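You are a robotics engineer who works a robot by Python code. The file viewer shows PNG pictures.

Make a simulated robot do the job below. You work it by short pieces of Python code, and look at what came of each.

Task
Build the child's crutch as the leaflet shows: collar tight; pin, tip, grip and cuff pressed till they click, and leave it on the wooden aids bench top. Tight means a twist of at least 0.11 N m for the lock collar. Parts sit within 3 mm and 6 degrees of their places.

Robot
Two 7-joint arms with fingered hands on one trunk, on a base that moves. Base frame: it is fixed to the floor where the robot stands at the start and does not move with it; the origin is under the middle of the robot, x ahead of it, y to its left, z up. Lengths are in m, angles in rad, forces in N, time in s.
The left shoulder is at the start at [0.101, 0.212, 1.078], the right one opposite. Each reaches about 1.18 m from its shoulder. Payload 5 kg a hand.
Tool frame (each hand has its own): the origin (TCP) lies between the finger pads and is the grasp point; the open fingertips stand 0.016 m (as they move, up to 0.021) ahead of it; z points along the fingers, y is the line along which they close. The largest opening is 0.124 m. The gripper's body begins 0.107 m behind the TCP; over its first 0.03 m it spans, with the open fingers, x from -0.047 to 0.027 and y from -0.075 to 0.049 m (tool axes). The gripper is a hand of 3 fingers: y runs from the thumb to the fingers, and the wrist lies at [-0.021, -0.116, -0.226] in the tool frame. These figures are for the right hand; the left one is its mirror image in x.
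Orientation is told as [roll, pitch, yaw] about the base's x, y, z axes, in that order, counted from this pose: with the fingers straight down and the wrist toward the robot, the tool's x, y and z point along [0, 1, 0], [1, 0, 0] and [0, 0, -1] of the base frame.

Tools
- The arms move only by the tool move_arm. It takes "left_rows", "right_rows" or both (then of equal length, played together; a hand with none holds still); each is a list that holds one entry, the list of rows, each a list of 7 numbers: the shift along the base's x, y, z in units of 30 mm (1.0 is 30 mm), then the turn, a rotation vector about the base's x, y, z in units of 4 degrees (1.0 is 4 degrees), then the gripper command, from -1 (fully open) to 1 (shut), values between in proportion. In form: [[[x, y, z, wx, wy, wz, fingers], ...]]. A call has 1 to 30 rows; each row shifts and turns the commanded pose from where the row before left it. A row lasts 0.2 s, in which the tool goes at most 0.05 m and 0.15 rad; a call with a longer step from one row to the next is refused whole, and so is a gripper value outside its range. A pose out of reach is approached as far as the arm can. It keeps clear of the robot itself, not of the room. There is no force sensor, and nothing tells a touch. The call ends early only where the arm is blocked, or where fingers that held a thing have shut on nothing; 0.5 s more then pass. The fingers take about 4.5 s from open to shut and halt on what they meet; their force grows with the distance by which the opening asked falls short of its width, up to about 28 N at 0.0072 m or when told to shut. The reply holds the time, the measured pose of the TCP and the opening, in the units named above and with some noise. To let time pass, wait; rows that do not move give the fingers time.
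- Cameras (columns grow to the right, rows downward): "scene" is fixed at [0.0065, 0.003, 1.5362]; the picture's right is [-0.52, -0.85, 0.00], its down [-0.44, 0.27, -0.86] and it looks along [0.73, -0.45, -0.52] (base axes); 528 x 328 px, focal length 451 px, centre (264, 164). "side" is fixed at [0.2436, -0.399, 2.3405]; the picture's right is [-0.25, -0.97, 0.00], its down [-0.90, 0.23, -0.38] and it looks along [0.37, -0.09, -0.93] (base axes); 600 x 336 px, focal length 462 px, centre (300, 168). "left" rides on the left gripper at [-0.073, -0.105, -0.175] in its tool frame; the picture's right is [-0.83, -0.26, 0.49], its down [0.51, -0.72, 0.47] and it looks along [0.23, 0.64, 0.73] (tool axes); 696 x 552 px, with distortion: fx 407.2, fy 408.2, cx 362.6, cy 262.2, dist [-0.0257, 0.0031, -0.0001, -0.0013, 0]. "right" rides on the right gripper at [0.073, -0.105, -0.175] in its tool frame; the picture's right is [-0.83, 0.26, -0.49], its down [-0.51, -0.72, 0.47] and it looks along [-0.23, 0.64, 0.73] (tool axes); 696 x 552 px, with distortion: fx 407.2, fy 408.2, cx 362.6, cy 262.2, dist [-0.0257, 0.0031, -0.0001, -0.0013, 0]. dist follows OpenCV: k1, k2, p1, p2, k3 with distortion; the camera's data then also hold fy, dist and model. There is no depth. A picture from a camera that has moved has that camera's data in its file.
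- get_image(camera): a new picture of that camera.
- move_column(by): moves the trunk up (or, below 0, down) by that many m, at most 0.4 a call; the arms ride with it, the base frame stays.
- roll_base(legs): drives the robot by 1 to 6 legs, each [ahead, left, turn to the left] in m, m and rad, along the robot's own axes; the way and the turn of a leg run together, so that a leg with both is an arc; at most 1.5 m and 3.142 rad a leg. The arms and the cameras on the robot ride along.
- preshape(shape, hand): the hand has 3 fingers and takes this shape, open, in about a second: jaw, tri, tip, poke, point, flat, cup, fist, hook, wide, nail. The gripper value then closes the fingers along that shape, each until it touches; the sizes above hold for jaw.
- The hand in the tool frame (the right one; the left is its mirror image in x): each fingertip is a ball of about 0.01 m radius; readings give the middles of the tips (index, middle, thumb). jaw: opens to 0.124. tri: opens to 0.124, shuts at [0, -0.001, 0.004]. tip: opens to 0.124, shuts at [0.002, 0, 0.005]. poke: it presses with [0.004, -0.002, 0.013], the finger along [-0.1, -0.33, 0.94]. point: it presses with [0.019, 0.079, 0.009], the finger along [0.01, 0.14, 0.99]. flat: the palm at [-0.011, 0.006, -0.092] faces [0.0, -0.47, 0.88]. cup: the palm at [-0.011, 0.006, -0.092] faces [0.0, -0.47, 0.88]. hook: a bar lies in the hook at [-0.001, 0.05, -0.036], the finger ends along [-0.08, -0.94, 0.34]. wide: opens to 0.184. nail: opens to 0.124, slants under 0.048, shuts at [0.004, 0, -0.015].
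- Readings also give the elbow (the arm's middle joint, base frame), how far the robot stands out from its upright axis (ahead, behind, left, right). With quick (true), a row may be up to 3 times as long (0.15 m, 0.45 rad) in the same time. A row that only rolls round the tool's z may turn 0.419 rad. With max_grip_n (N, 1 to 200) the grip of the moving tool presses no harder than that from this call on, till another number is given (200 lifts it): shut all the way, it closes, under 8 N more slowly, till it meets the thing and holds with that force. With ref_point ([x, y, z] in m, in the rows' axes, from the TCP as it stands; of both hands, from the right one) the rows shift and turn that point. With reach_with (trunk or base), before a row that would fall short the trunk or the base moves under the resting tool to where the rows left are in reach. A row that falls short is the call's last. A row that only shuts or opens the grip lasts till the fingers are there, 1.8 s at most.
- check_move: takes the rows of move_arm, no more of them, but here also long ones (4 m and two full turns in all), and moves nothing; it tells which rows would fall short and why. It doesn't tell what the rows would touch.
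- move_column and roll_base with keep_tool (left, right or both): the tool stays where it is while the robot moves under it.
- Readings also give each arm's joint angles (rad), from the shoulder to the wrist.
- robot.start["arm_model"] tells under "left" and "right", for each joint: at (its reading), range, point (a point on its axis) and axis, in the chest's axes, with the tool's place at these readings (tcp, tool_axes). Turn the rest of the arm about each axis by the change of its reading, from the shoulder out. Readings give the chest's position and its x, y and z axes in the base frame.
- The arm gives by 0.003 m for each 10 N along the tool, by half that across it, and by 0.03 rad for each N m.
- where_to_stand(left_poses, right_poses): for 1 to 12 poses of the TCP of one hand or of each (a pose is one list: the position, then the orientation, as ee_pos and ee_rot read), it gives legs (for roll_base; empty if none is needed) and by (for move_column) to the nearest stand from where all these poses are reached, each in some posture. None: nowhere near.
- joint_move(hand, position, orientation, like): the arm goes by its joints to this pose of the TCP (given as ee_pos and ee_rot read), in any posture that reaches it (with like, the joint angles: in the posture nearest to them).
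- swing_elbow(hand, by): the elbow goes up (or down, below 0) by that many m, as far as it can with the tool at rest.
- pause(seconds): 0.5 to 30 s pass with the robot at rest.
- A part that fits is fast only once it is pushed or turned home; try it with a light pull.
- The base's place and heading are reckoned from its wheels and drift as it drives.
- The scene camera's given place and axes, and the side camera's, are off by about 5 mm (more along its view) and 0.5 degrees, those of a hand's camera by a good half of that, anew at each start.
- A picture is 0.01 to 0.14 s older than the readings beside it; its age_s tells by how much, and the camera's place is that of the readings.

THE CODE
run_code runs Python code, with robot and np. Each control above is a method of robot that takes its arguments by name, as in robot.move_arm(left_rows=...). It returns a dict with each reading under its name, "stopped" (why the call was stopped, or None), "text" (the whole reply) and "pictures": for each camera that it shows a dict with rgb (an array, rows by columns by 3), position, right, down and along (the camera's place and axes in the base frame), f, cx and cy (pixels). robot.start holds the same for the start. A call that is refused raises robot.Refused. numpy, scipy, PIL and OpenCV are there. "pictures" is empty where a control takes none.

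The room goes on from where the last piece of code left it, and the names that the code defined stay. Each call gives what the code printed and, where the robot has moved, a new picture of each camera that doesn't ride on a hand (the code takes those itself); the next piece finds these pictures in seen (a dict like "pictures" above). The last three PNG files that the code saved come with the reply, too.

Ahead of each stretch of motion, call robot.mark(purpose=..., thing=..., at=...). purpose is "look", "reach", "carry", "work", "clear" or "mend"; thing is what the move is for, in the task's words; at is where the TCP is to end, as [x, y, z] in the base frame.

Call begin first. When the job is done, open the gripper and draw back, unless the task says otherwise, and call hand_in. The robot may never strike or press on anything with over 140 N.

Request:
begin()

```text
The code runs in /workdir/runs/start0.
t: 0.0
left_ee_pos: [0.664, -0.0791, 1.0883]
left_ee_rot: [0.0, 0.001, 0.0]
left_gripper_width: 0.1238
left_shape: jaw
left_fingertips: [[-0.0083, 0.0713, 0.0046], [0.0155, 0.0718, 0.0048], [-0.0004, -0.072, 0.0017]]
left_joint angles: [2.241, 0.323, -1.065, 1.958, 1.093, -2.011, 1.377]
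left_elbow: [0.5639, 0.3334, 1.1094]
right_ee_pos: [0.4542, -0.5847, 1.1003]
right_ee_rot: [-0.001, 0.0, 0.001]
right_gripper_width: 0.1237
right_shape: jaw
right_fingertips: [[0.0096, 0.0711, 0.0038], [-0.0164, 0.0716, 0.0044], [0.0005, -0.0719, 0.0022]]
right_joint angles: [0.421, 1.265, 1.148, 2.094, 1.527, -1.894, 0.257]
right_elbow: [0.0912, -0.6789, 0.9641]
trunk travel left (down, up): [-0.267, 0.297]
robot x, y, heading: [0.001, -0.0003, -0.001]
stands out: [0.759, 0.298, 0.417, 0.754]
chest position: [0.0851, -0.0003, 1.0905]
chest axes: [[0.8032, 0.0, -0.5957], [0.0, 1.0, 0.0], [0.5957, 0.0, 0.8032]]
at 0 s; pictures: scene, side
```

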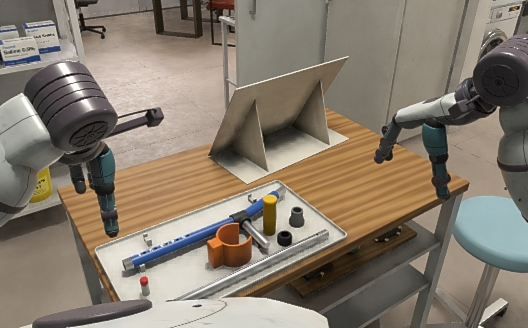

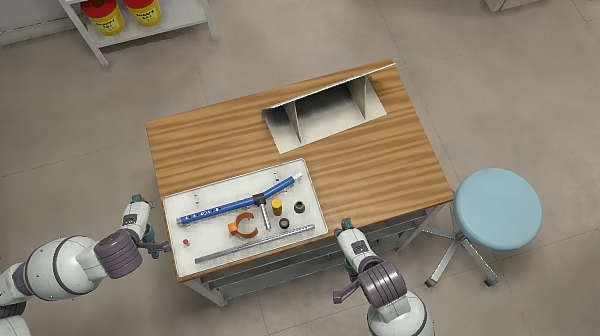

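```python
from PIL import Image
import cv2
print(robot.start.keys())
print(robot.start['arm_model'])
P={}
for c in ['scene','side','left','right']:
    r=robot.get_image(camera=c)
    P[c]=r['pictures'][c]
    print(c,{k:v for k,v in P[c].items() if k!='rgb'})
def save(a,name,scale=1,box=None):
    im=Image.fromarray(np.asarray(a).astype(np.uint8))
    if box: im=im.crop(box)
    if scale!=1: im=im.resize((int(im.width*scale),int(im.height*scale)),Image.LANCZOS)
    im.save(name)
save(P['left']['rgb'],'l.png'); save(P['right']['rgb'],'r.png')
save(P['scene']['rgb'],'s.png',5,(80,160,360,320))
```

```text
dict_keys(['stopped', 'text', 't', 'left_ee_pos', 'left_ee_rot', 'left_gripper_width', 'left_shape', 'left_fingertips', 'left_joint angles', 'left_elbow', 'right_ee_pos', 'right_ee_rot', 'right_gripper_width', 'right_shape', 'right_fingertips', 'right_joint angles', 'right_elbow', 'trunk travel left (down, up)', 'robot x, y, heading', 'stands out', 'chest position', 'chest axes', 'pictures', 'arm_model'])
{'left': {'at': [2.2403, 0.32341, -1.06535, 1.95896, 1.09275, -2.0101, 1.37637], 'range': [[-1.15192, 2.96706], [-0.40143, 2.56563], [-2.56563, 2.56563], [0.03491, 2.51327], [-2.86234, 2.86234], [-2.00713, 2.00713], [-3.00197, 3.00197]], 'point': [[0.02, 0.1279, 0.0], [0.02, 0.2117, 0.0], [0.1267, 0.2573, 0.0844], [0.3727, 0.334, 0.3013], [0.3458, 0.2078, 0.3691], [0.2384, -0.0589, 0.4558], [0.2911, -0.0589, 0.4402]], 'axis': [[0.0, -1.0, 0.0], [-0.6206, 0.0, 0.7842], [-0.7435, -0.3179, -0.5884], [0.6637, -0.4591, -0.5906], [0.3576, 0.8882, -0.2886], [-0.2781, -0.1937, -0.9408], [-0.9589, -0.0005, 0.2836]], 'slides': [False, False, False, False, False, False, False], 'tcp': [0.4657, -0.0802, 0.3435], 'tool_axes': [[-0.0007, 1.0, -0.0004], [0.8036, 0.0008, 0.5952], [0.5952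, 0.0001, -0.8036]]}, 'right': {'at': [0.4208, 1.26589, 1.1479, 2.0944, 1.52646, -1.89368, 0.25587], 'range': [[-1.15192, 2.96706], [-0.40143, 2.56563], [-2.56563, 2.56563], [0.03491, 2.51327], [-2.86234, 2.86234], [-2.00713, 2.00713], [-3.00197, 3.00197]], 'point': [[0.02, -0.128, 0.0], [0.02, -0.2117, 0.0], [0.0376, -0.3486, -0.0393], [0.0793, -0.6779, -0.0965], [0.0772, -0.6786, 0.0492], [0.0638, -0.6066, 0.3405], [0.1166, -0.6066, 0.3249]], 'axis': [[0.0, -1.0, 0.0], [-0.9128, 0.0, -0.4084], [0.1226, -0.9539, -0.274], [-0.9923, -0.1232, -0.0151], [-0.0446, 0.2399, 0.9698], [0.0717, -0.9675, 0.2426], [0.9591, 0.0001, -0.2831]], 'slides': [False, False, False, False, False, False, False], 'tcp': [0.2911, -0.5852, 0.2283], 'tool_axes': [[-0.0001, 1.0, 0.0001], [0.8033, 0.0, 0.5956], [0.5956, 0.0001, -0.8033]]}}
scene {'position': array([0.0065, 0.003 , 1.5362]), 'right': array([-0.5232, -0.8522,  0.    ]), 'down': array([-0.4403,  0.2703, -0.8562]), 'along': array([ 0.7297, -0.448 , -0.5166]), 'f': 450.6, 'cx': 264.0, 'cy': 164.0, 'age_s': 0.109}
side {'position': array([ 0.2436, -0.399 ,  2.3405]), 'right': array([-0.2453, -0.9695,  0.    ]), 'down': array([-0.898 ,  0.2272, -0.3769]), 'along': array([ 0.3653, -0.0924, -0.9263]), 'f': 461.6, 'cx': 300.0, 'cy': 168.0, 'age_s': 0.113}
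left {'position': array([ 0.5593, -0.1545,  1.2633]), 'right': array([-0.2604, -0.8311, -0.4914]), 'down': array([-0.7222,  0.5055, -0.472 ]), 'along': array([ 0.6406,  0.2321, -0.7319]), 'f': 407.2, 'cx': 362.6, 'cy': 262.2, 'fy': 408.2, 'dist': array([-0.0257,  0.0031, -0.0001, -0.0013,  0.    ]), 'model': 'radial', 'age_s': 0.102}
right {'position': array([ 0.3489, -0.5116,  1.2771]), 'right': array([ 0.2627, -0.8298,  0.4924]), 'down': array([-0.7213, -0.5079, -0.471 ]), 'along': array([ 0.6408, -0.2314, -0.732 ]), 'f': 407.2, 'cx': 362.6, 'cy': 262.2, 'fy': 408.2, 'dist': array([-0.0257,  0.0031, -0.0001, -0.0013,  0.    ]), 'model': 'radial', 'age_s': 0.1}
at 0 s; pictures: l.png, r.png, s.png
```

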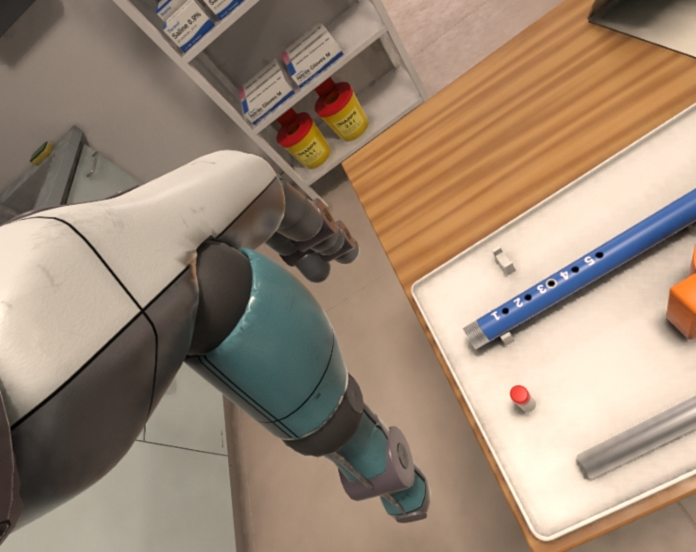

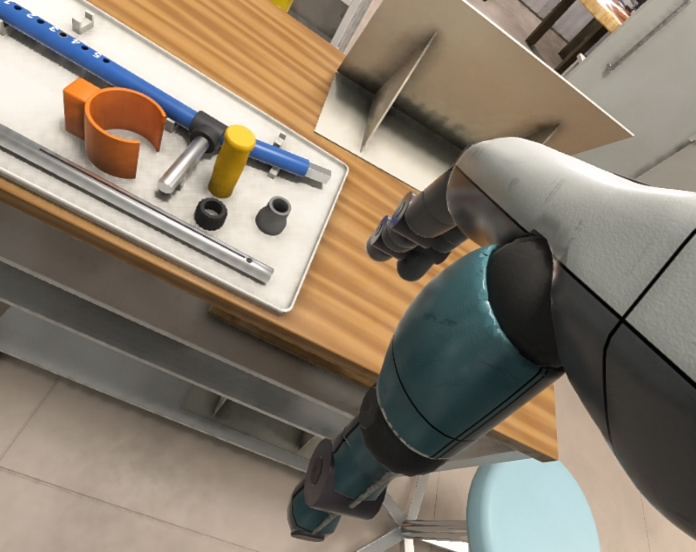

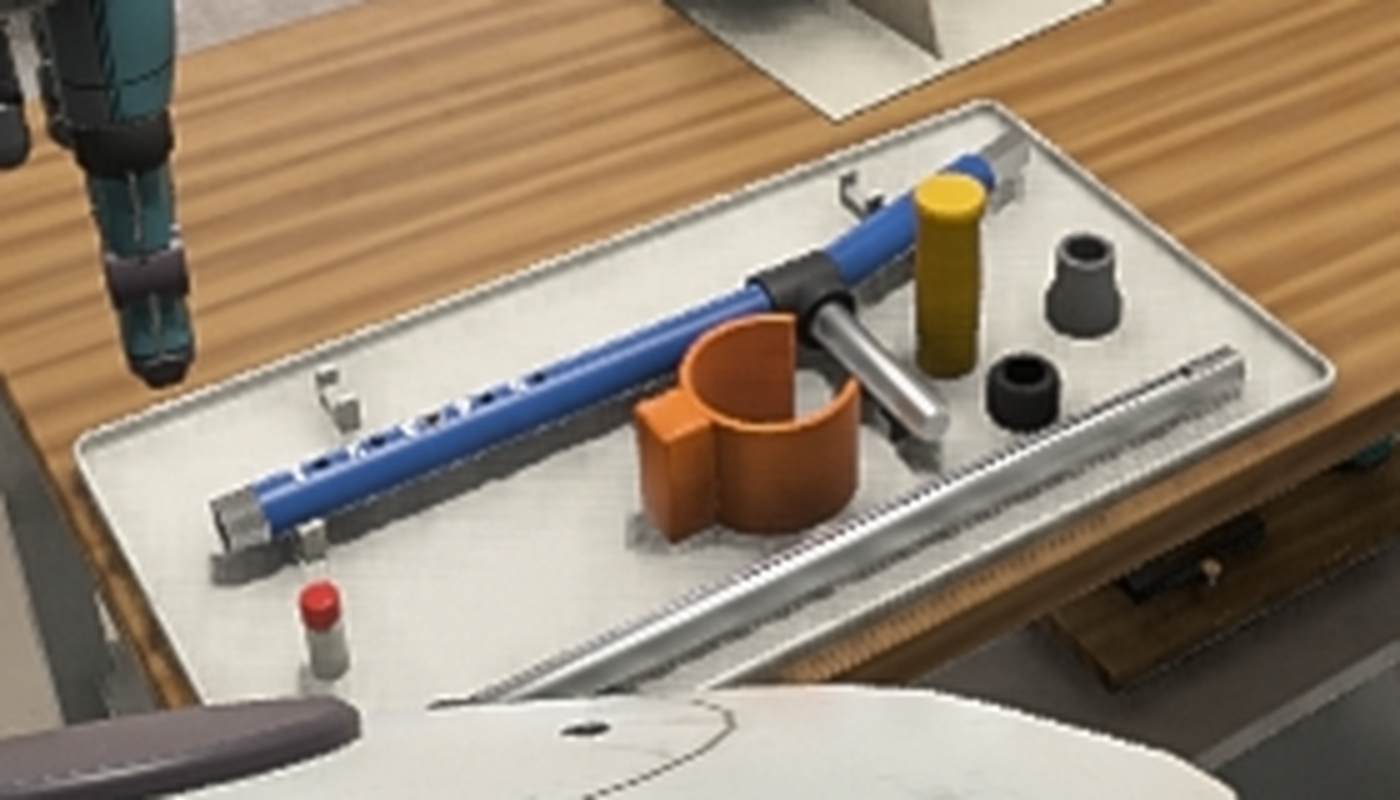

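```python
save(P['side']['rgb'],'s1.png',4,(130,40,480,320))
save(P['scene']['rgb'],'s2.png',3)
save(P['right']['rgb'],'s3.png',4,(0,0,360,320))
```

```text
at 0 s; pictures: s1.png, s2.png, s3.png
```

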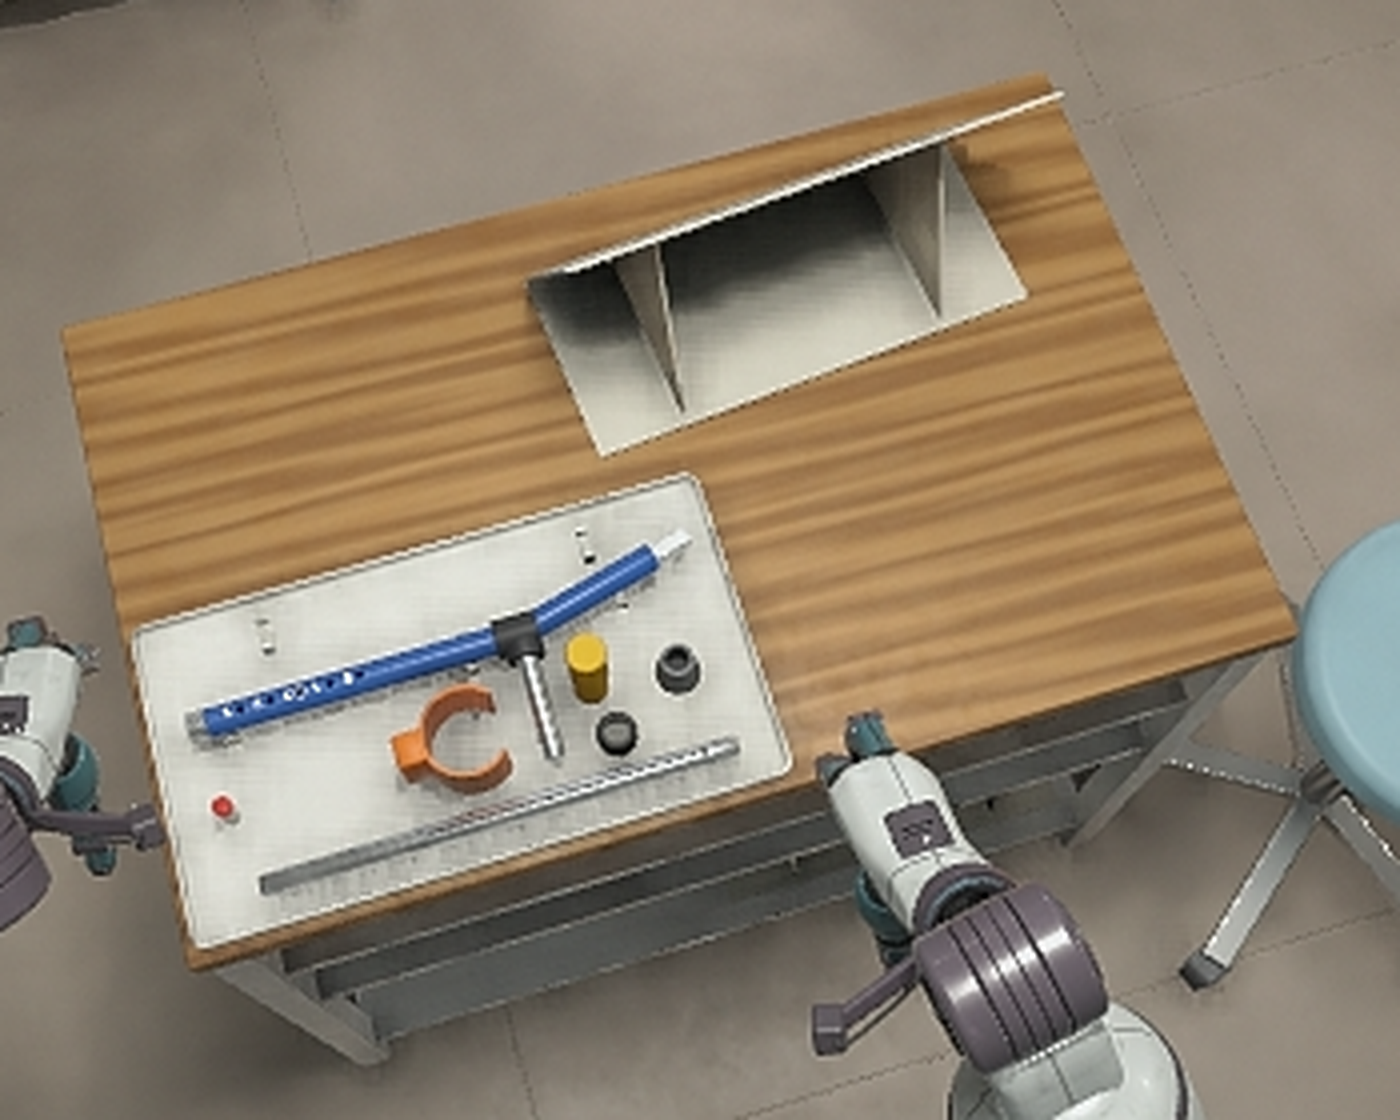

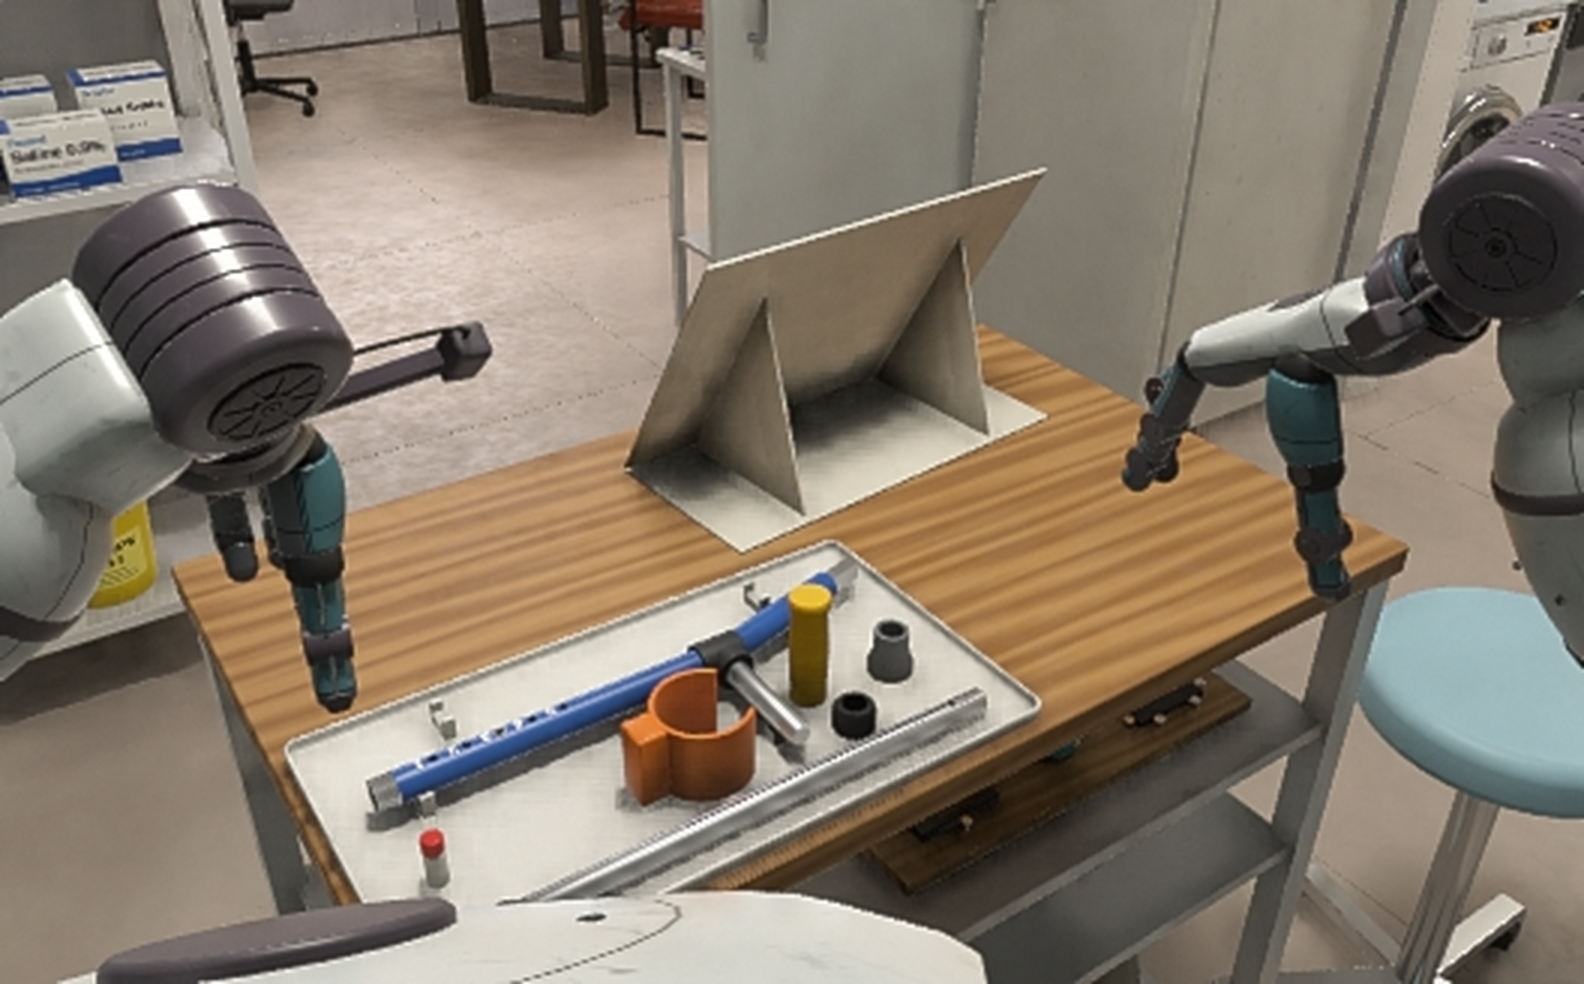

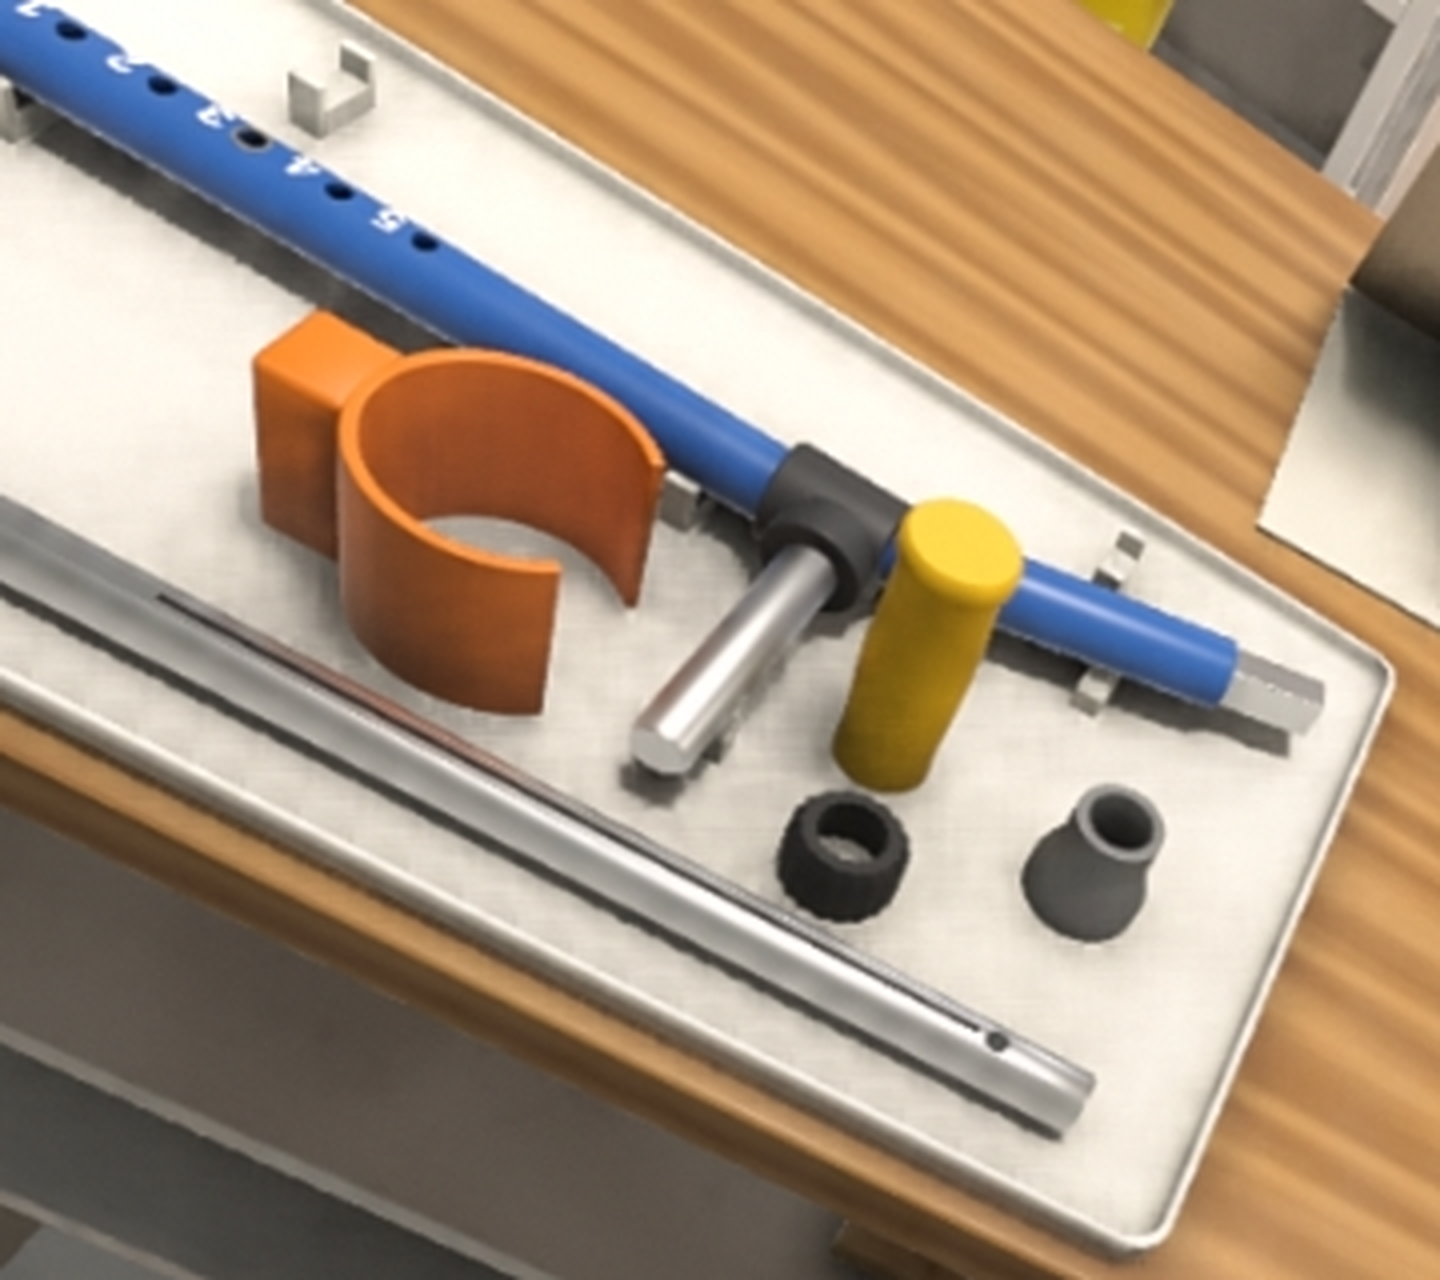

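```python
from scipy.spatial.transform import Rotation as Rot
np.set_printoptions(precision=4,suppress=True,linewidth=150)
def KD(p):
    K=np.array([[p['f'],0,p['cx']],[0,p.get('fy',p['f']),p['cy']],[0,0,1.]])
    D=np.array(p.get('dist',np.zeros(5)),float)
    return K,D
def RC(p): return np.array([p['right'],p['down'],p['along']],float)
def ray(p,uv):
    K,D=KD(p)
    n=cv2.undistortPoints(np.array([[uv]],float),K,D)[0,0]
    d=RC(p).T@np.array([n[0],n[1],1.]); return np.array(p['position'],float),d/np.linalg.norm(d)
def proj(p,X):
    K,D=KD(p); X=np.atleast_2d(X)
    c=(RC(p)@(X-p['position']).T).T
    uv,_=cv2.projectPoints(c.reshape(-1,1,3),np.zeros(3),np.zeros(3),K,D)
    return uv.reshape(-1,2) if len(X)>1 else uv.reshape(2)
def onz(p,uv,z):
    o,d=ray(p,uv); return o+d*(z-o[2])/d[2]
def tri(*obs):
    A=np.zeros((3,3));b=np.zeros(3)
    rs=[ray(p,uv) for p,uv in obs]
    for o,d in rs:
        M=np.eye(3)-np.outer(d,d);A+=M;b+=M@o
    X=np.linalg.solve(A,b)
    return X,[round(float(np.linalg.norm(np.cross(X-o,d)))*1000,1) for o,d in rs]
S0,D0,L0,R0=P['scene'],P['side'],P['left'],P['right']
sd=lambda x,y:(130+x/4,40+y/4)
sc=lambda x,y:(x/3,y/3)
print('table far left',tri((S0,sc(172,570)),(D0,sd(62,329)),(L0,(342,164))))
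print('table near right',tri((S0,sc(1408,546)),(D0,sd(1297,632))))
print('table near left',onz(D0,sd(192,968),0.85))
print('tray corner far right',tri((S0,sc(833,541)),(D0,sd(693,473)),(R0,(348,166))))
print('tray corner near right',tri((S0,sc(1040,709)),(D0,sd(792,770)),(R0,(287,311))))
print('tray corner far left',tri((S0,sc(287,748)),(D0,sd(132,635)),(L0,(412,288))))
print('stand base NL',tri((S0,sc(742,551)),(D0,sd(604,456)),(R0,(314.5,131))))
print('stand base NR',tri((S0,sc(1047,415)),(D0,sd(1027,296))))
print('stand base FL',tri((S0,sc(626,468)),(D0,sd(527,284))))
print('stand top L',tri((S0,sc(709,266)),(D0,sd(568,270))))
print('stand top R',tri((S0,sc(1046,169)),(D0,sd(1063,94)),(R0,(633,135))))
print('pin top',tri((S0,sc(432,838)),(D0,sd(222,805)),(L0,(519,393))))
print('grip top',tri((S0,sc(810,597)),(D0,sd(586,654)),(R0,(240,136))))
print('tip top',tri((S0,sc(891,629)),(D0,sd(678,657)),(R0,(280,205))))
print('collar top',tri((S0,sc(854,703)),(D0,sd(617,729)),(R0,(211,206))))
print('hole1',tri((L0,(505,311)),(R0,(17.5,7.5))))
print('hole5',tri((L0,(600,255)),(R0,(106,60.5))))
```

```text
table far left (array([ 1.1417, -0.0476,  0.8512]), [4.0, 0.6, 4.4])
table near right (array([ 0.5975, -1.0289,  0.848 ]), [0.9, 0.9])
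table near left [ 0.5482 -0.0774  0.85  ]
tray corner far right (array([ 0.8575, -0.564 ,  0.8696]), [1.7, 2.0, 1.9])
tray corner near right (array([ 0.5859, -0.5772,  0.8619]), [2.1, 3.4, 1.5])
tray corner far left (array([ 0.8273, -0.075 ,  0.8733]), [1.6, 0.7, 2.1])
stand base NL (array([ 0.8963, -0.4925,  0.8608]), [2.0, 2.9, 1.3])
stand base NR (array([ 0.9585, -0.9047,  0.8564]), [1.5, 1.5])
stand base FL (array([ 1.0778, -0.4645,  0.865 ]), [2.2, 2.2])
stand top L (array([ 0.936 , -0.4873,  1.1208]), [0.2, 0.2])
stand top R (array([ 0.9944, -0.8997,  1.1202]), [2.5, 0.5, 2.4])
pin top (array([ 0.661 , -0.1293,  0.899 ]), [0.9, 2.6, 2.2])
grip top (array([ 0.692 , -0.4347,  0.9555]), [1.1, 1.6, 0.7])
tip top (array([ 0.6894, -0.5083,  0.8984]), [1.0, 1.7, 0.8])
collar top (array([ 0.6464, -0.445 ,  0.883 ]), [1.0, 3.0, 2.1])
hole1 (array([ 0.7341, -0.1541,  0.8993]), [0.2, 0.2])
hole5 (array([ 0.7411, -0.2515,  0.8958]), [0.4, 0.4])
at 0 s; pictures: none, as the robot has not moved
```

```python
from scipy.optimize import least_squares
AM=robot.start['arm_model']
R_ref=np.array([[0,1,0],[1,0,0],[0,0,-1.]]).T
def rpy2R(r): return Rot.from_euler('xyz',r).as_matrix()@R_ref
def R2rpy(R): return Rot.from_matrix(R@R_ref.T).as_euler('xyz')
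def rv(v): return Rot.from_rotvec(np.array(v,float)).as_matrix()
def unit(v): v=np.array(v,float); return v/np.linalg.norm(v)
ST=dict(robot.start)
def chest(st=None):
    st=st or ST
    return np.array(st['chest position']),np.array(st['chest axes']).T
def _rod(a,t):
    K=np.array([[0,-a[2],a[1]],[a[2],0,-a[0]],[-a[1],a[0],0]]);return np.eye(3)+np.sin(t)*K+(1-np.cos(t))*K@K
for h in AM:
    m=AM[h]; m['ax']=[unit(a) for a in m['axis']]; m['pt']=[np.array(a) for a in m['point']]
def fk(h,q,ch=None,pts=False):
    m=AM[h]; cp,cR=ch or chest()
    R=cR.copy();t=cp.copy();out=[]
    for i in range(7):
        out.append(R@m['pt'][i]+t)
        Ri=_rod(m['ax'][i],q[i]-m['at'][i]); ti=m['pt'][i]-Ri@m['pt'][i]
        t=R@ti+t;R=R@Ri
    p=R@np.array(m['tcp'])+t; Rt=R@np.array(m['tool_axes']).T
    return (p,Rt,np.array(out)) if pts else (p,Rt)
def ik(h,p,R,q0,ch=None,w=0.002):
    m=AM[h];lo,hi=np.array(m['range']).T
    q0=np.clip(q0,lo+1e-3,hi-1e-3)
    def f(q):
        a,b=fk(h,q,ch);E=b@R.T
        return np.r_[a-p,0.3*Rot.from_matrix(E).as_rotvec(),w*(q-q0)]
    s=least_squares(f,q0,bounds=(lo,hi),max_nfev=60)
    return s.x,np.linalg.norm(s.fun[:6])
def ikall(h,p,R,ch=None,n=12,seed=0):
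    rng=np.random.default_rng(seed);lo,hi=np.array(AM[h]['range']).T;res=[]
    for i in range(n):
        q,e=ik(h,p,R,rng.uniform(lo,hi),ch,w=0.0005)
        if e<0.003: res.append((float(np.min(np.minimum(q-lo,hi-q))),q,fk(h,q,ch,True)[2][3]))
    return sorted(res,key=lambda x:-x[0])
for h in ['left','right']:
    p,R,pts=fk(h,ST[h+'_joint angles'],pts=True);print(p,R2rpy(R));print(pts)
    print('j7 axis in tool', np.array(AM[h]['tool_axes'])@AM[h]['ax'][6])
CAM={}
for h,pp in (('left',L0),('right',R0)):
    Rt=rpy2R(ST[h+'_ee_rot']);CAM[h]=(Rt.T@(pp['position']-ST[h+'_ee_pos']),RC(pp)@Rt);print(CAM[h])
r=robot.get_image(camera='left');print(r.keys());print(r['text'])
```

```text
[ 0.6639 -0.0805  1.0895] [-0.      0.0007  0.0021]
[[ 0.1012  0.1276  1.0786]
 [ 0.1012  0.2114  1.0786]
 [ 0.2372  0.2569  1.0829]
 [ 0.564   0.3335  1.1108]
 [ 0.5828  0.2074  1.1814]
 [ 0.5482 -0.0593  1.3151]
 [ 0.5813 -0.0593  1.2712]]
j7 axis in tool [ 0.0001 -0.6018 -0.7987]
[ 0.4548 -0.5856  1.1002] [ 0.0022  0.0003 -0.001 ]
[[ 0.1012 -0.1283  1.0786]
 [ 0.1012 -0.212   1.0786]
 [ 0.0919 -0.3489  1.0364]
 [ 0.0912 -0.6781  0.9653]
 [ 0.1763 -0.679   1.0836]
 [ 0.3391 -0.6073  1.3257]
 [ 0.3722 -0.6073  1.2817]]
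j7 axis in tool [-0.      0.6018  0.7986]
(array([-0.0754, -0.1049, -0.1749]), array([[-0.8311, -0.2599,  0.4917],
       [ 0.5055, -0.7217,  0.4727],
       [ 0.2321,  0.6413,  0.7313]]))
(array([ 0.073 , -0.1052, -0.1769]), array([[-0.8306,  0.2619, -0.4916],
       [-0.5067, -0.7218,  0.4715],
       [-0.2313,  0.6406,  0.7322]]))
dict_keys(['stopped', 'text', 'taken', 'pictures'])
taken
at 0 s; pictures: none, as the robot has not moved
```

```python
TL=np.array([0.936,-0.4873,1.1208]);TR=np.array([0.9944,-0.8997,1.1202]);BL=np.array([1.081,-0.466,0.86]);BR=BL+TR-TL
def campic(h,p,R):
    c,M=CAM[h];A=M@R.T
    return dict(position=p+R@c,right=A[0],down=A[1],along=A[2],f=407.2,fy=408.2,cx=362.6,cy=262.2,dist=L0['dist'])
from scipy.ndimage import distance_transform_edt,map_coordinates
MASK={}
for h,poly in (('left',[(0,225),(90,203),(220,148),(280,170),(335,205),(360,250),(320,290),(350,370),(410,430),(435,515),(390,522),(340,470),(250,430),(190,370),(130,450),(0,552)]),('right',[(696,183),(630,183),(510,135),(465,148),(400,200),(365,250),(420,290),(380,380),(310,450),(288,535),(330,540),(385,490),(470,445),(560,380),(620,490),(696,540)])):
    m=np.zeros((552+1200,696+1200),np.uint8);m[600:-600,600:-600]=1;cv2.fillPoly(m,[np.array(poly)+600],0)
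    MASK[h]=distance_transform_edt(m)-distance_transform_edt(1-m)
def freeness(h,uv):
    uv=np.clip(np.atleast_2d(uv),-590,1140);return map_coordinates(MASK[h],[uv[:,1]+600,uv[:,0]+600],order=1)
G=np.array([BL+a*(TL-BL)+b*(BR-BL) for a in (0,.5,1) for b in (0,.25,.5,.75,1)])
up=unit(TL-BL)
from scipy.optimize import minimize
def pin(c,X):
    Y=(RC(c)@(X-c['position']).T).T;z=np.maximum(Y[:,2],0.02);return np.c_[Y[:,0]/z*407+362,Y[:,1]/z*408+262]
def lookcost(q,h,ch,q0,info=False):
    p,R,pts=fk(h,q,ch,True);c=campic(h,p,R)
    uv=pin(c,G);fr=freeness(h,uv)
    n=unit(np.cross(up,BR-BL));n*=np.sign(n[0]);d=c['position']-G;L=np.linalg.norm(d,axis=1)
    res=0.407*(d@n)/L**2
    hp=np.array([p+R@np.array(v) for v in [(0,.085,.01),(0,-.08,.01),(0,0,-.1),(0,-.06,-.15)]]+[pts[5],pts[6],c['position'],(pts[5]+pts[4])/2,pts[5]*.75+pts[4]*.25])
    rad=np.array([.06,.06,.09,.09,.12,.1,.07,.12,.12])
    a=np.clip((hp-BL)@up,0,0.3);e=unit(BR-BL);b=np.clip((hp-BL)@e,0,0.42)
    dist=np.linalg.norm(hp-(BL+a[:,None]*up+b[:,None]*e),axis=1)
    if info: return p,R2rpy(R),c['position'],res.min(),fr.min(),(dist-rad).min()
    return -res.min()+1e-4*np.sum(np.minimum(fr-10,0)**2)+300*np.sum(np.minimum(dist-rad,0)**2)+0.004*np.sum((q-q0)**2)
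cp,cR=chest()
for bx,by in ((0.1,-0.4),(0.15,-0.4)):
  for h in ('right','left'):
    ch=(cp+[bx,by,0],cR);lo,hi=np.array(AM[h]['range']).T;q0=np.array(ST[h+'_joint angles']);rng=np.random.default_rng(0);out=[]
    for i in range(12):
        s=minimize(lookcost,np.r_[rng.uniform(1.8,2.6),rng.uniform(-.2,.4),rng.uniform(-1.5,1.5),0.5,rng.uniform(lo[4:],hi[4:])],args=(h,ch,q0),bounds=list(zip(lo+.15,hi-.15)),method='SLSQP')
        out.append((s.fun,s.x))
    out.sort(key=lambda x:x[0])
    for f,q in out[:2]: print(bx,h,round(f,3),q,lookcost(q,h,ch,q0,True))
```

```text
0.1 right -0.148 [ 2.8171 -0.2514  2.0365  0.6909  0.851   1.8571 -1.9824] (array([ 1.0048, -0.6371,  1.2205]), array([-0.065 ,  0.5374, -1.6136]), array([ 1.0892, -0.6383,  1.4219]), np.float64(0.2825183142426496), np.float64(1.9786166817243562), np.float64(-0.0015633609767620876))
0.1 right -0.097 [ 2.6716  0.1684 -1.3874  0.4039  1.3328 -1.7203 -2.4656] (array([ 1.1287, -0.6508,  1.3012]), array([-0.2031,  1.0345,  2.5133]), array([ 0.999 , -0.6891,  1.4726]), np.float64(0.19058296862425766), np.float64(7.266669994976278), np.float64(0.11680578901203925))
0.1 left -0.091 [ 2.7743  0.205  -0.8086  0.5459  1.4307 -1.407   1.3641] (array([ 1.0151, -0.3634,  1.6045]), array([-1.2217,  0.2909,  0.2645]), array([ 0.9181, -0.2461,  1.7598]), np.float64(0.10564752543607552), np.float64(5.003963353555), np.float64(0.4412831580381619))
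0.1 left -0.056 [ 2.214   0.2589 -0.5815  0.682   1.4844 -1.3892 -2.6242] (array([ 1.1976, -0.2906,  1.1914]), array([ 1.2853,  0.5244, -2.1653]), array([ 1.0983, -0.0999,  1.2239]), np.float64(0.13064739990470625), np.float64(8.05436194831994), np.float64(0.18670535510407082))
0.15 right -0.056 [ 2.7499  0.0729 -1.7106  0.2107 -1.4638  1.7944  0.5813] (array([ 1.148 , -0.6406,  1.3145]), array([-0.1244,  0.9336,  2.5869]), array([ 1.0377, -0.6834,  1.4981]), np.float64(0.2219471979404777), np.float64(7.195706905111156), np.float64(0.13685049464566867))
0.15 right -0.023 [-0.2523  2.4041  1.9804  1.2822  1.6918 -1.4551  1.0489] (array([ 0.8826, -0.5885,  1.5594]), array([ 0.7321, -0.1836, -0.1226]), array([ 0.7394, -0.6352,  1.7175]), np.float64(0.04456608961580354), np.float64(5.1607440368629796), np.float64(0.3788205439086517))
0.15 left -0.147 [ 2.5376  0.0106 -1.6368  0.221   2.4622 -1.4546 -0.3175] (array([ 1.1189, -0.459 ,  1.1918]), array([-0.5279, -0.0585, -0.7812]), array([ 1.0529, -0.3612,  1.3744]), np.float64(0.18120520897161851), np.float64(8.46058205214922), np.float64(0.09728657732327162))
0.15 left -0.122 [ 2.3144 -0.0552 -0.5374  0.3394  1.3845 -1.6887 -0.866 ] (array([ 1.0979, -0.4706,  1.1029]), array([-0.1993, -0.1449, -1.3752]), array([ 1.0339, -0.35  ,  1.2721]), np.float64(0.15493072422126472), np.float64(8.912270564744176), np.float64(0.0766831301918588))
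at 0 s; pictures: none, as the robot has not moved
```

```python
print('leg NL',onz(D0,sd(378,1062),0),'leg NR',onz(D0,sd(1078,845),0),'stool',onz(D0,(431,283),0),onz(D0,(420,231),0.03),'shelf',onz(D0,(105,65),0),onz(D0,(215,40),0))
def lookpose(h,cpos,target,roll,uv):
    # tool pose so that the camera at cpos sees target at pixel uv
    c,M=CAM[h];dt=M.T@unit([(uv[0]-362.6)/407,(uv[1]-262.2)/408,1]);dw=unit(np.array(target)-cpos)
    R=Rot.align_vectors([dw],[dt])[0].as_matrix();R=rv(dw*roll)@R
    return np.array(cpos)-R@c,R
ctr=(TL+BR)/2
best=[]
for h,uv in (('right',(190,230)),('left',(540,230))):
  ch=(cp+[0.2,-0.42,0],cR)
  for cpos in ([1.2,-0.65,1.33],[1.25,-0.5,1.25],[1.2,-0.35,1.2]):
    for roll in np.arange(0,6.28,0.5236):
        p,R=lookpose(h,np.array(cpos),ctr,roll,uv)
        w=p+R@np.array([-0.021 if h=='right' else .021,-0.116,-0.226]);sh=np.array([0.301,-0.42+(.212 if h=='left' else -.212),1.078])
        if np.linalg.norm(w-sh)>0.915: continue
        s=ikall(h,p,R,ch,n=6)
        if s: print(h,cpos,round(roll,2),round(s[0][0],2),s[0][1],lookcost(s[0][1],h,ch,s[0][1],True))
```

```text
leg NL [ 0.5544 -0.0974  0.    ] leg NR [ 0.5978 -1.012   0.    ] stool [ 0.4087 -1.1123  0.    ] [ 0.6665 -1.1397  0.03  ] shelf [2.1036 0.3415 0.    ] [ 2.1218 -0.3331  0.    ]
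left [1.2, -0.35, 1.2] 0.52 0.26 [ 2.5093  0.2265 -1.7407  0.7115 -0.123   1.7451 -0.3344] (array([ 1.0669, -0.5216,  1.1906]), array([1.4672, 0.5761, 3.0617]), array([ 1.2   , -0.3499,  1.2   ]), np.float64(0.2891131043367705), np.float64(-146.2903467019661), np.float64(-0.0020963484028326956))
left [1.2, -0.35, 1.2] 1.05 0.23 [ 2.3271  0.3352 -1.3464  0.8867 -0.5342  1.7799 -0.7256] (array([ 1.0364, -0.4875,  1.16  ]), array([1.6664, 1.0098, 2.9444]), array([ 1.2 , -0.35,  1.2 ]), np.float64(0.28914549328466094), np.float64(-86.23095922658081), np.float64(-0.029883482159683537))
left [1.2, -0.35, 1.2] 1.57 0.27 [ 2.6551  0.276  -2.2984  0.9036  0.0997  1.6814 -1.6963] (array([ 1.0304, -0.4562,  1.1151]), array([2.1298, 1.4481, 3.1295]), array([ 1.2 , -0.35,  1.2 ]), np.float64(0.2891552740715656), np.float64(-44.85487196335435), np.float64(-0.030923966533660342))
left [1.2, -0.35, 1.2] 2.09 0.0 [ 2.6313 -0.2526  2.5593  0.7681 -1.8227 -2.007   0.4511] (array([ 1.0504, -0.4362,  1.0679]), array([-1.4259,  1.2315, -0.6975]), array([ 1.2 , -0.35,  1.2 ]), np.float64(0.2891457688842553), np.float64(-72.79805038485233), np.float64(-0.01059101801801305))
at 0 s; pictures: none, as the robot has not moved
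```

```python
for pose in ([1.1,-0.6,1.2,0,0,3.1],[1.15,-0.65,1.3,-0.12,0.93,2.58],[1.15,-0.47,1.12,-0.2,-0.14,-1.37],[0.7,-0.3,0.87,0,0,0],[1.3,-0.2,0.9,0,-0.7,0],[1.3,-0.2,1.3,0,-1.2,0],[1.2,-0.2,0.6,0,-0.7,0]):
    for h in ('left','right'):
        r=robot.where_to_stand(**{h+'_poses':[pose]});print(h,pose,r['text'])
r=robot.check_move(right_rows=[[[0.8/.03,0.3/.03,0.1/.03,0,-10,0,-1]]]);print(r)
```

```text
left [1.1, -0.6, 1.2, 0, 0, 3.1] legs: [[0.3, -0.525, 0.0], [0.0, 0.0, -1.047]]
by: 0.2
right [1.1, -0.6, 1.2, 0, 0, 3.1] legs: [[0.75, 0.225, 0.0]]
by: 0.2
left [1.15, -0.65, 1.3, -0.12, 0.93, 2.58] legs: [[0.3, -0.45, 0.0], [0.0, 0.0, -0.524]]
by: 0.1
right [1.15, -0.65, 1.3, -0.12, 0.93, 2.58] legs: [[0.3, -0.3, 0.0]]
by: 0.2
left [1.15, -0.47, 1.12, -0.2, -0.14, -1.37] legs: [[0.3, -0.3, 0.0], [0.0, 0.0, -0.524]]
by: 0.1
right [1.15, -0.47, 1.12, -0.2, -0.14, -1.37] legs: [[0.45, 0.225, 0.0]]
by: 0.0
left [0.7, -0.3, 0.87, 0, 0, 0] legs: []
by: 0.0
right [0.7, -0.3, 0.87, 0, 0, 0] legs: []
by: 0.0
left [1.3, -0.2, 0.9, 0, -0.7, 0] legs: [[0.225, -0.225, 0.0]]
by: -0.1
right [1.3, -0.2, 0.9, 0, -0.7, 0] legs: [[0.225, 0.0, 0.0]]
by: 0.0
left [1.3, -0.2, 1.3, 0, -1.2, 0] legs: [[0.225, -0.15, 0.0], [0.0, 0.0, -0.262]]
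by: 0.0
right [1.3, -0.2, 1.3, 0, -1.2, 0] legs: [[0.225, 0.0, 0.0]]
by: 0.0
left [1.2, -0.2, 0.6, 0, -0.7, 0] legs: [[0.15, -0.15, 0.0]]
by: -0.2
right [1.2, -0.2, 0.6, 0, -0.7, 0] legs: [[0.15, 0.0, 0.0]]
by: -0.1
{'stopped': None, 'text': 'right hand would fall short: row 1 (row 1: joint 2 at its end (1 is at the shoulder); short by 0.118 m and 0.087 rad; no clear posture reaches the last pose from here; it does with the base 0.1 m ahead and 0.0 to the left; with reach_with the robot looks for a place from which the rows are in reach)\nright fingertips at the last pose, as now bent (base frame): [[1.311, -0.276, 1.243], [1.313, -0.301, 1.243], [1.201, -0.285, 1.152]]', 'right hand would fall short': 'row 1 (row 1: joint 2 at its end (1 is at the shoulder); short by 0.118 m and 0.087 rad; no clear posture reaches the last pose from here; it does with the base 0.1 m ahead and 0.0 to the left; with reach_with the robot looks for a place from which the rows are in reach)', 'right fingertips at the last pose, as now bent (base frame)': [[1.311, -0.276, 1.243], [1.313, -0.301, 1.243], [1.201, -0.285, 1.152]], 'pictures': {}}
at 0 s; pictures: scene, side
```

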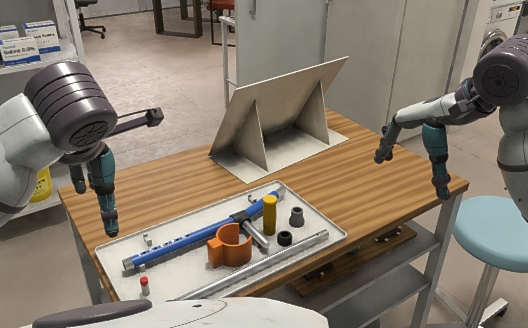

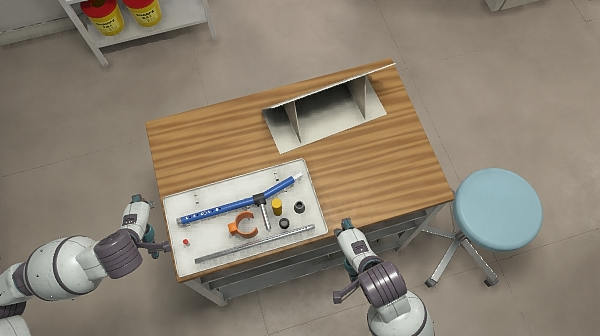

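```python
def snap(c,n=6):
    ps=[robot.get_image(camera=c)['pictures'][c] for _ in range(n)]
    p=dict(ps[-1]);p['rgb']=np.mean([np.asarray(q['rgb'],float) for q in ps],0)
    p['sd']=np.std([q['position'] for q in ps],0)
    for k in ('position','right','down','along'): p[k]=np.mean([q[k] for q in ps],0)
    p['cam']=c
    return p
PIC={}
for c in ('scene','side','left','right'):
    PIC[c+'0']=snap(c,8);print(c,PIC[c+'0']['position'],PIC[c+'0']['sd'],np.abs(PIC[c+'0']['rgb']-P[c]['rgb']).mean())
def upd(r,show=True):
    for k,v in r.items():
        if k!='pictures': ST[k]=v
    if show: print(r['text'])
    return r
robot.mark(purpose='look',thing='leaflet',at=[0.664,-0.079,1.288])
r=upd(robot.move_column(by=0.2))
```

```text
scene [0.0065 0.003  1.5362] [0. 0. 0.] 0.6474840343218773
side [ 0.2436 -0.399   2.3405] [0. 0. 0.] 0.64559978505291
left [ 0.5593 -0.1545  1.2633] [0. 0. 0.] 2.722529685677994
right [ 0.3489 -0.5116  1.2771] [0. 0. 0.] 4.800489295282914
t: 2.9
left_ee_pos: [0.6637, -0.0799, 1.2874]
left_ee_rot: [-0.001, 0.006, -0.001]
left_gripper_width: 0.1238
left_shape: jaw
left_fingertips: [[-0.0083, 0.0713, 0.0046], [0.0155, 0.0718, 0.0048], [-0.0004, -0.072, 0.0017]]
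left_joint angles: [1.97, 0.295, -1.019, 1.871, 1.011, -2.009, 1.269]
left_elbow: [0.53, 0.3209, 1.2882]
right_ee_pos: [0.4561, -0.586, 1.2974]
right_ee_rot: [0.0, 0.002, 0.001]
right_gripper_width: 0.1237
right_shape: jaw
right_fingertips: [[0.0096, 0.0711, 0.0038], [-0.0164, 0.0716, 0.0044], [0.0005, -0.0719, 0.0022]]
right_joint angles: [0.522, 1.26, 0.827, 2.042, 1.445, -1.925, 0.251]
right_elbow: [0.0997, -0.6757, 1.1598]
trunk travel left (down, up): [-0.467, 0.097]
robot x, y, heading: [0.0011, -0.0003, -0.001]
stands out: [0.76, 0.26, 0.405, 0.755]
chest position: [0.0451, -0.0001, 1.2848]
chest axes: [[0.9145, 0.0002, -0.4046], [-0.0001, 1.0, 0.0002], [0.4046, -0.0002, 0.9145]]
at 3 s; pictures: scene, side
```

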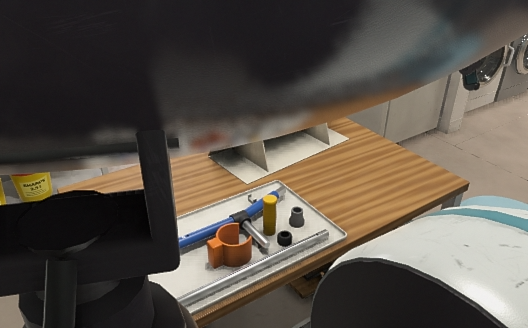

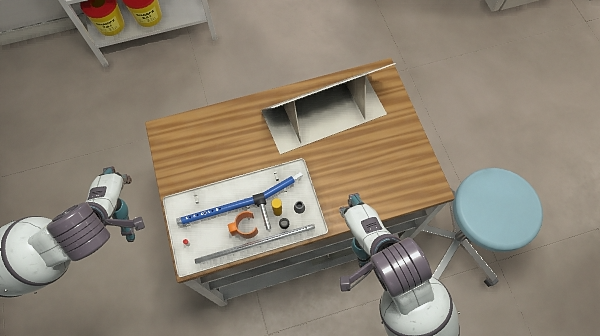

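```python
for c in ('left','right'): PIC[c+'1']=snap(c,4)
save(np.hstack([PIC['left1']['rgb'],PIC['right1']['rgb']]),'a.png')
cp,cR=chest()
for bx,by in ((0.22,-0.42),):
  for h in ('right','left'):
    ch=(cp+[bx,by,0],cR);lo,hi=np.array(AM[h]['range']).T;q0=np.array(ST[h+'_joint angles']);rng=np.random.default_rng(1);out=[]
    for i in range(60):
        s=minimize(lookcost,np.r_[rng.uniform(1.7,2.3),rng.uniform(-.2,.4),rng.uniform(-2,2),0.4,rng.uniform(lo[4],hi[4]),rng.choice([-1.8,1.8]),rng.uniform(-2.8,2.8)],args=(h,ch,q0),bounds=list(zip(lo+.12,hi-.12)),method='L-BFGS-B',options=dict(maxiter=150))
        out.append((s.fun,s.x))
    out.sort(key=lambda x:x[0])
    for f,q in out[:5]: print(bx,h,round(f,3),q,lookcost(q,h,ch,q0,True))
```

```text
0.22 right -0.232 [ 2.18    0.162  -1.0242  0.1549  1.0417 -1.8871 -0.8848] (array([ 1.1221, -0.7367,  1.2394]), array([0.0567, 0.6589, 0.8941]), array([ 1.0903, -0.6759,  1.4467]), np.float64(0.28288376361672224), np.float64(6.984546979279517), np.float64(0.1274909969738093))
0.22 right -0.208 [ 2.1834  0.2437 -1.3345  0.4306  1.5234 -1.8871 -1.2646] (array([ 1.1321, -0.6823,  1.2461]), array([0.0696, 0.5303, 1.5263]), array([ 1.0716, -0.6785,  1.4559]), np.float64(0.26227587177436945), np.float64(7.999996758761881), np.float64(0.13200871140757206))
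0.22 right -0.195 [ 2.3425 -0.1298  2.1626  0.1678  0.9219  1.7533  0.4729] (array([ 1.2077, -0.6279,  1.3136]), array([0.0207, 0.7428, 2.6588]), array([ 1.1373, -0.6693,  1.5162]), np.float64(0.2958454495498088), np.float64(4.998982157070148), np.float64(0.18071546903302194))
0.22 right -0.184 [2.1868 0.0056 1.3841 0.2035 1.7099 1.8871 2.1107] (array([ 1.114 , -0.7385,  1.2293]), array([0.0918, 0.6886, 0.876 ]), array([ 1.093 , -0.6755,  1.4373]), np.float64(0.28877774342637536), np.float64(8.582523482117267), np.float64(0.1162768766060733))
0.22 right -0.184 [ 2.2947 -0.141   1.219   0.1745 -1.2385 -1.8834 -2.7483] (array([ 1.1971, -0.6136,  1.3331]), array([-0.0195,  0.6985,  2.7093]), array([ 1.1358, -0.6696,  1.5351]), np.float64(0.2874653332064651), np.float64(4.765253508615833), np.float64(0.18329763504391886))
0.22 left -0.228 [ 2.0752 -0.0997 -0.8511  0.2731  1.297  -1.793  -0.1045] (array([ 1.1004, -0.4776,  1.2074]), array([-0.4326,  0.5008, -0.7525]), array([ 1.1033, -0.4736,  1.4247]), np.float64(0.2476729464860763), np.float64(7.580247089633702), np.float64(0.10853916682534318))
0.22 left -0.227 [ 2.2575 -0.2229 -1.0672  0.4459  1.9941 -1.8871  1.6275] (array([ 0.953 , -0.7306,  1.4227]), array([-0.5049,  1.2681,  0.2495]), array([ 1.0934, -0.6756,  1.5793]), np.float64(0.24472610278541984), np.float64(4.919021783027308), np.float64(0.15780973888486335))
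0.22 left -0.225 [ 2.0491  0.0286 -1.8295  0.4686 -0.3509  1.7962 -1.8747] (array([ 1.035, -0.565,  1.182]), array([-2.3738,  1.473 , -1.5838]), array([ 1.2118, -0.4839,  1.2792]), np.float64(0.38172062417476826), np.float64(-4.8128400983025195), np.float64(-0.0031160512374470775))
0.22 left -0.225 [ 2.0442 -0.1743 -0.2501  0.2594  0.6699 -1.8618 -0.1512] (array([ 1.0993, -0.4809,  1.2099]), array([-0.4233,  0.5072, -0.7468]), array([ 1.102 , -0.4792,  1.4273]), np.float64(0.24793819282534485), np.float64(7.438035028822666), np.float64(0.10866949499796161))
0.22 left -0.223 [ 2.128  -0.1238 -1.0092  0.7652  1.8945 -1.8263  1.77  ] (array([ 0.933 , -0.7304,  1.3788]), array([-0.4591,  1.2265,  0.2944]), array([ 1.0676, -0.6792,  1.5417]), np.float64(0.2364385231348281), np.float64(6.051018395200671), np.float64(0.11528136788358384))
at 3 s; pictures: a.png
```

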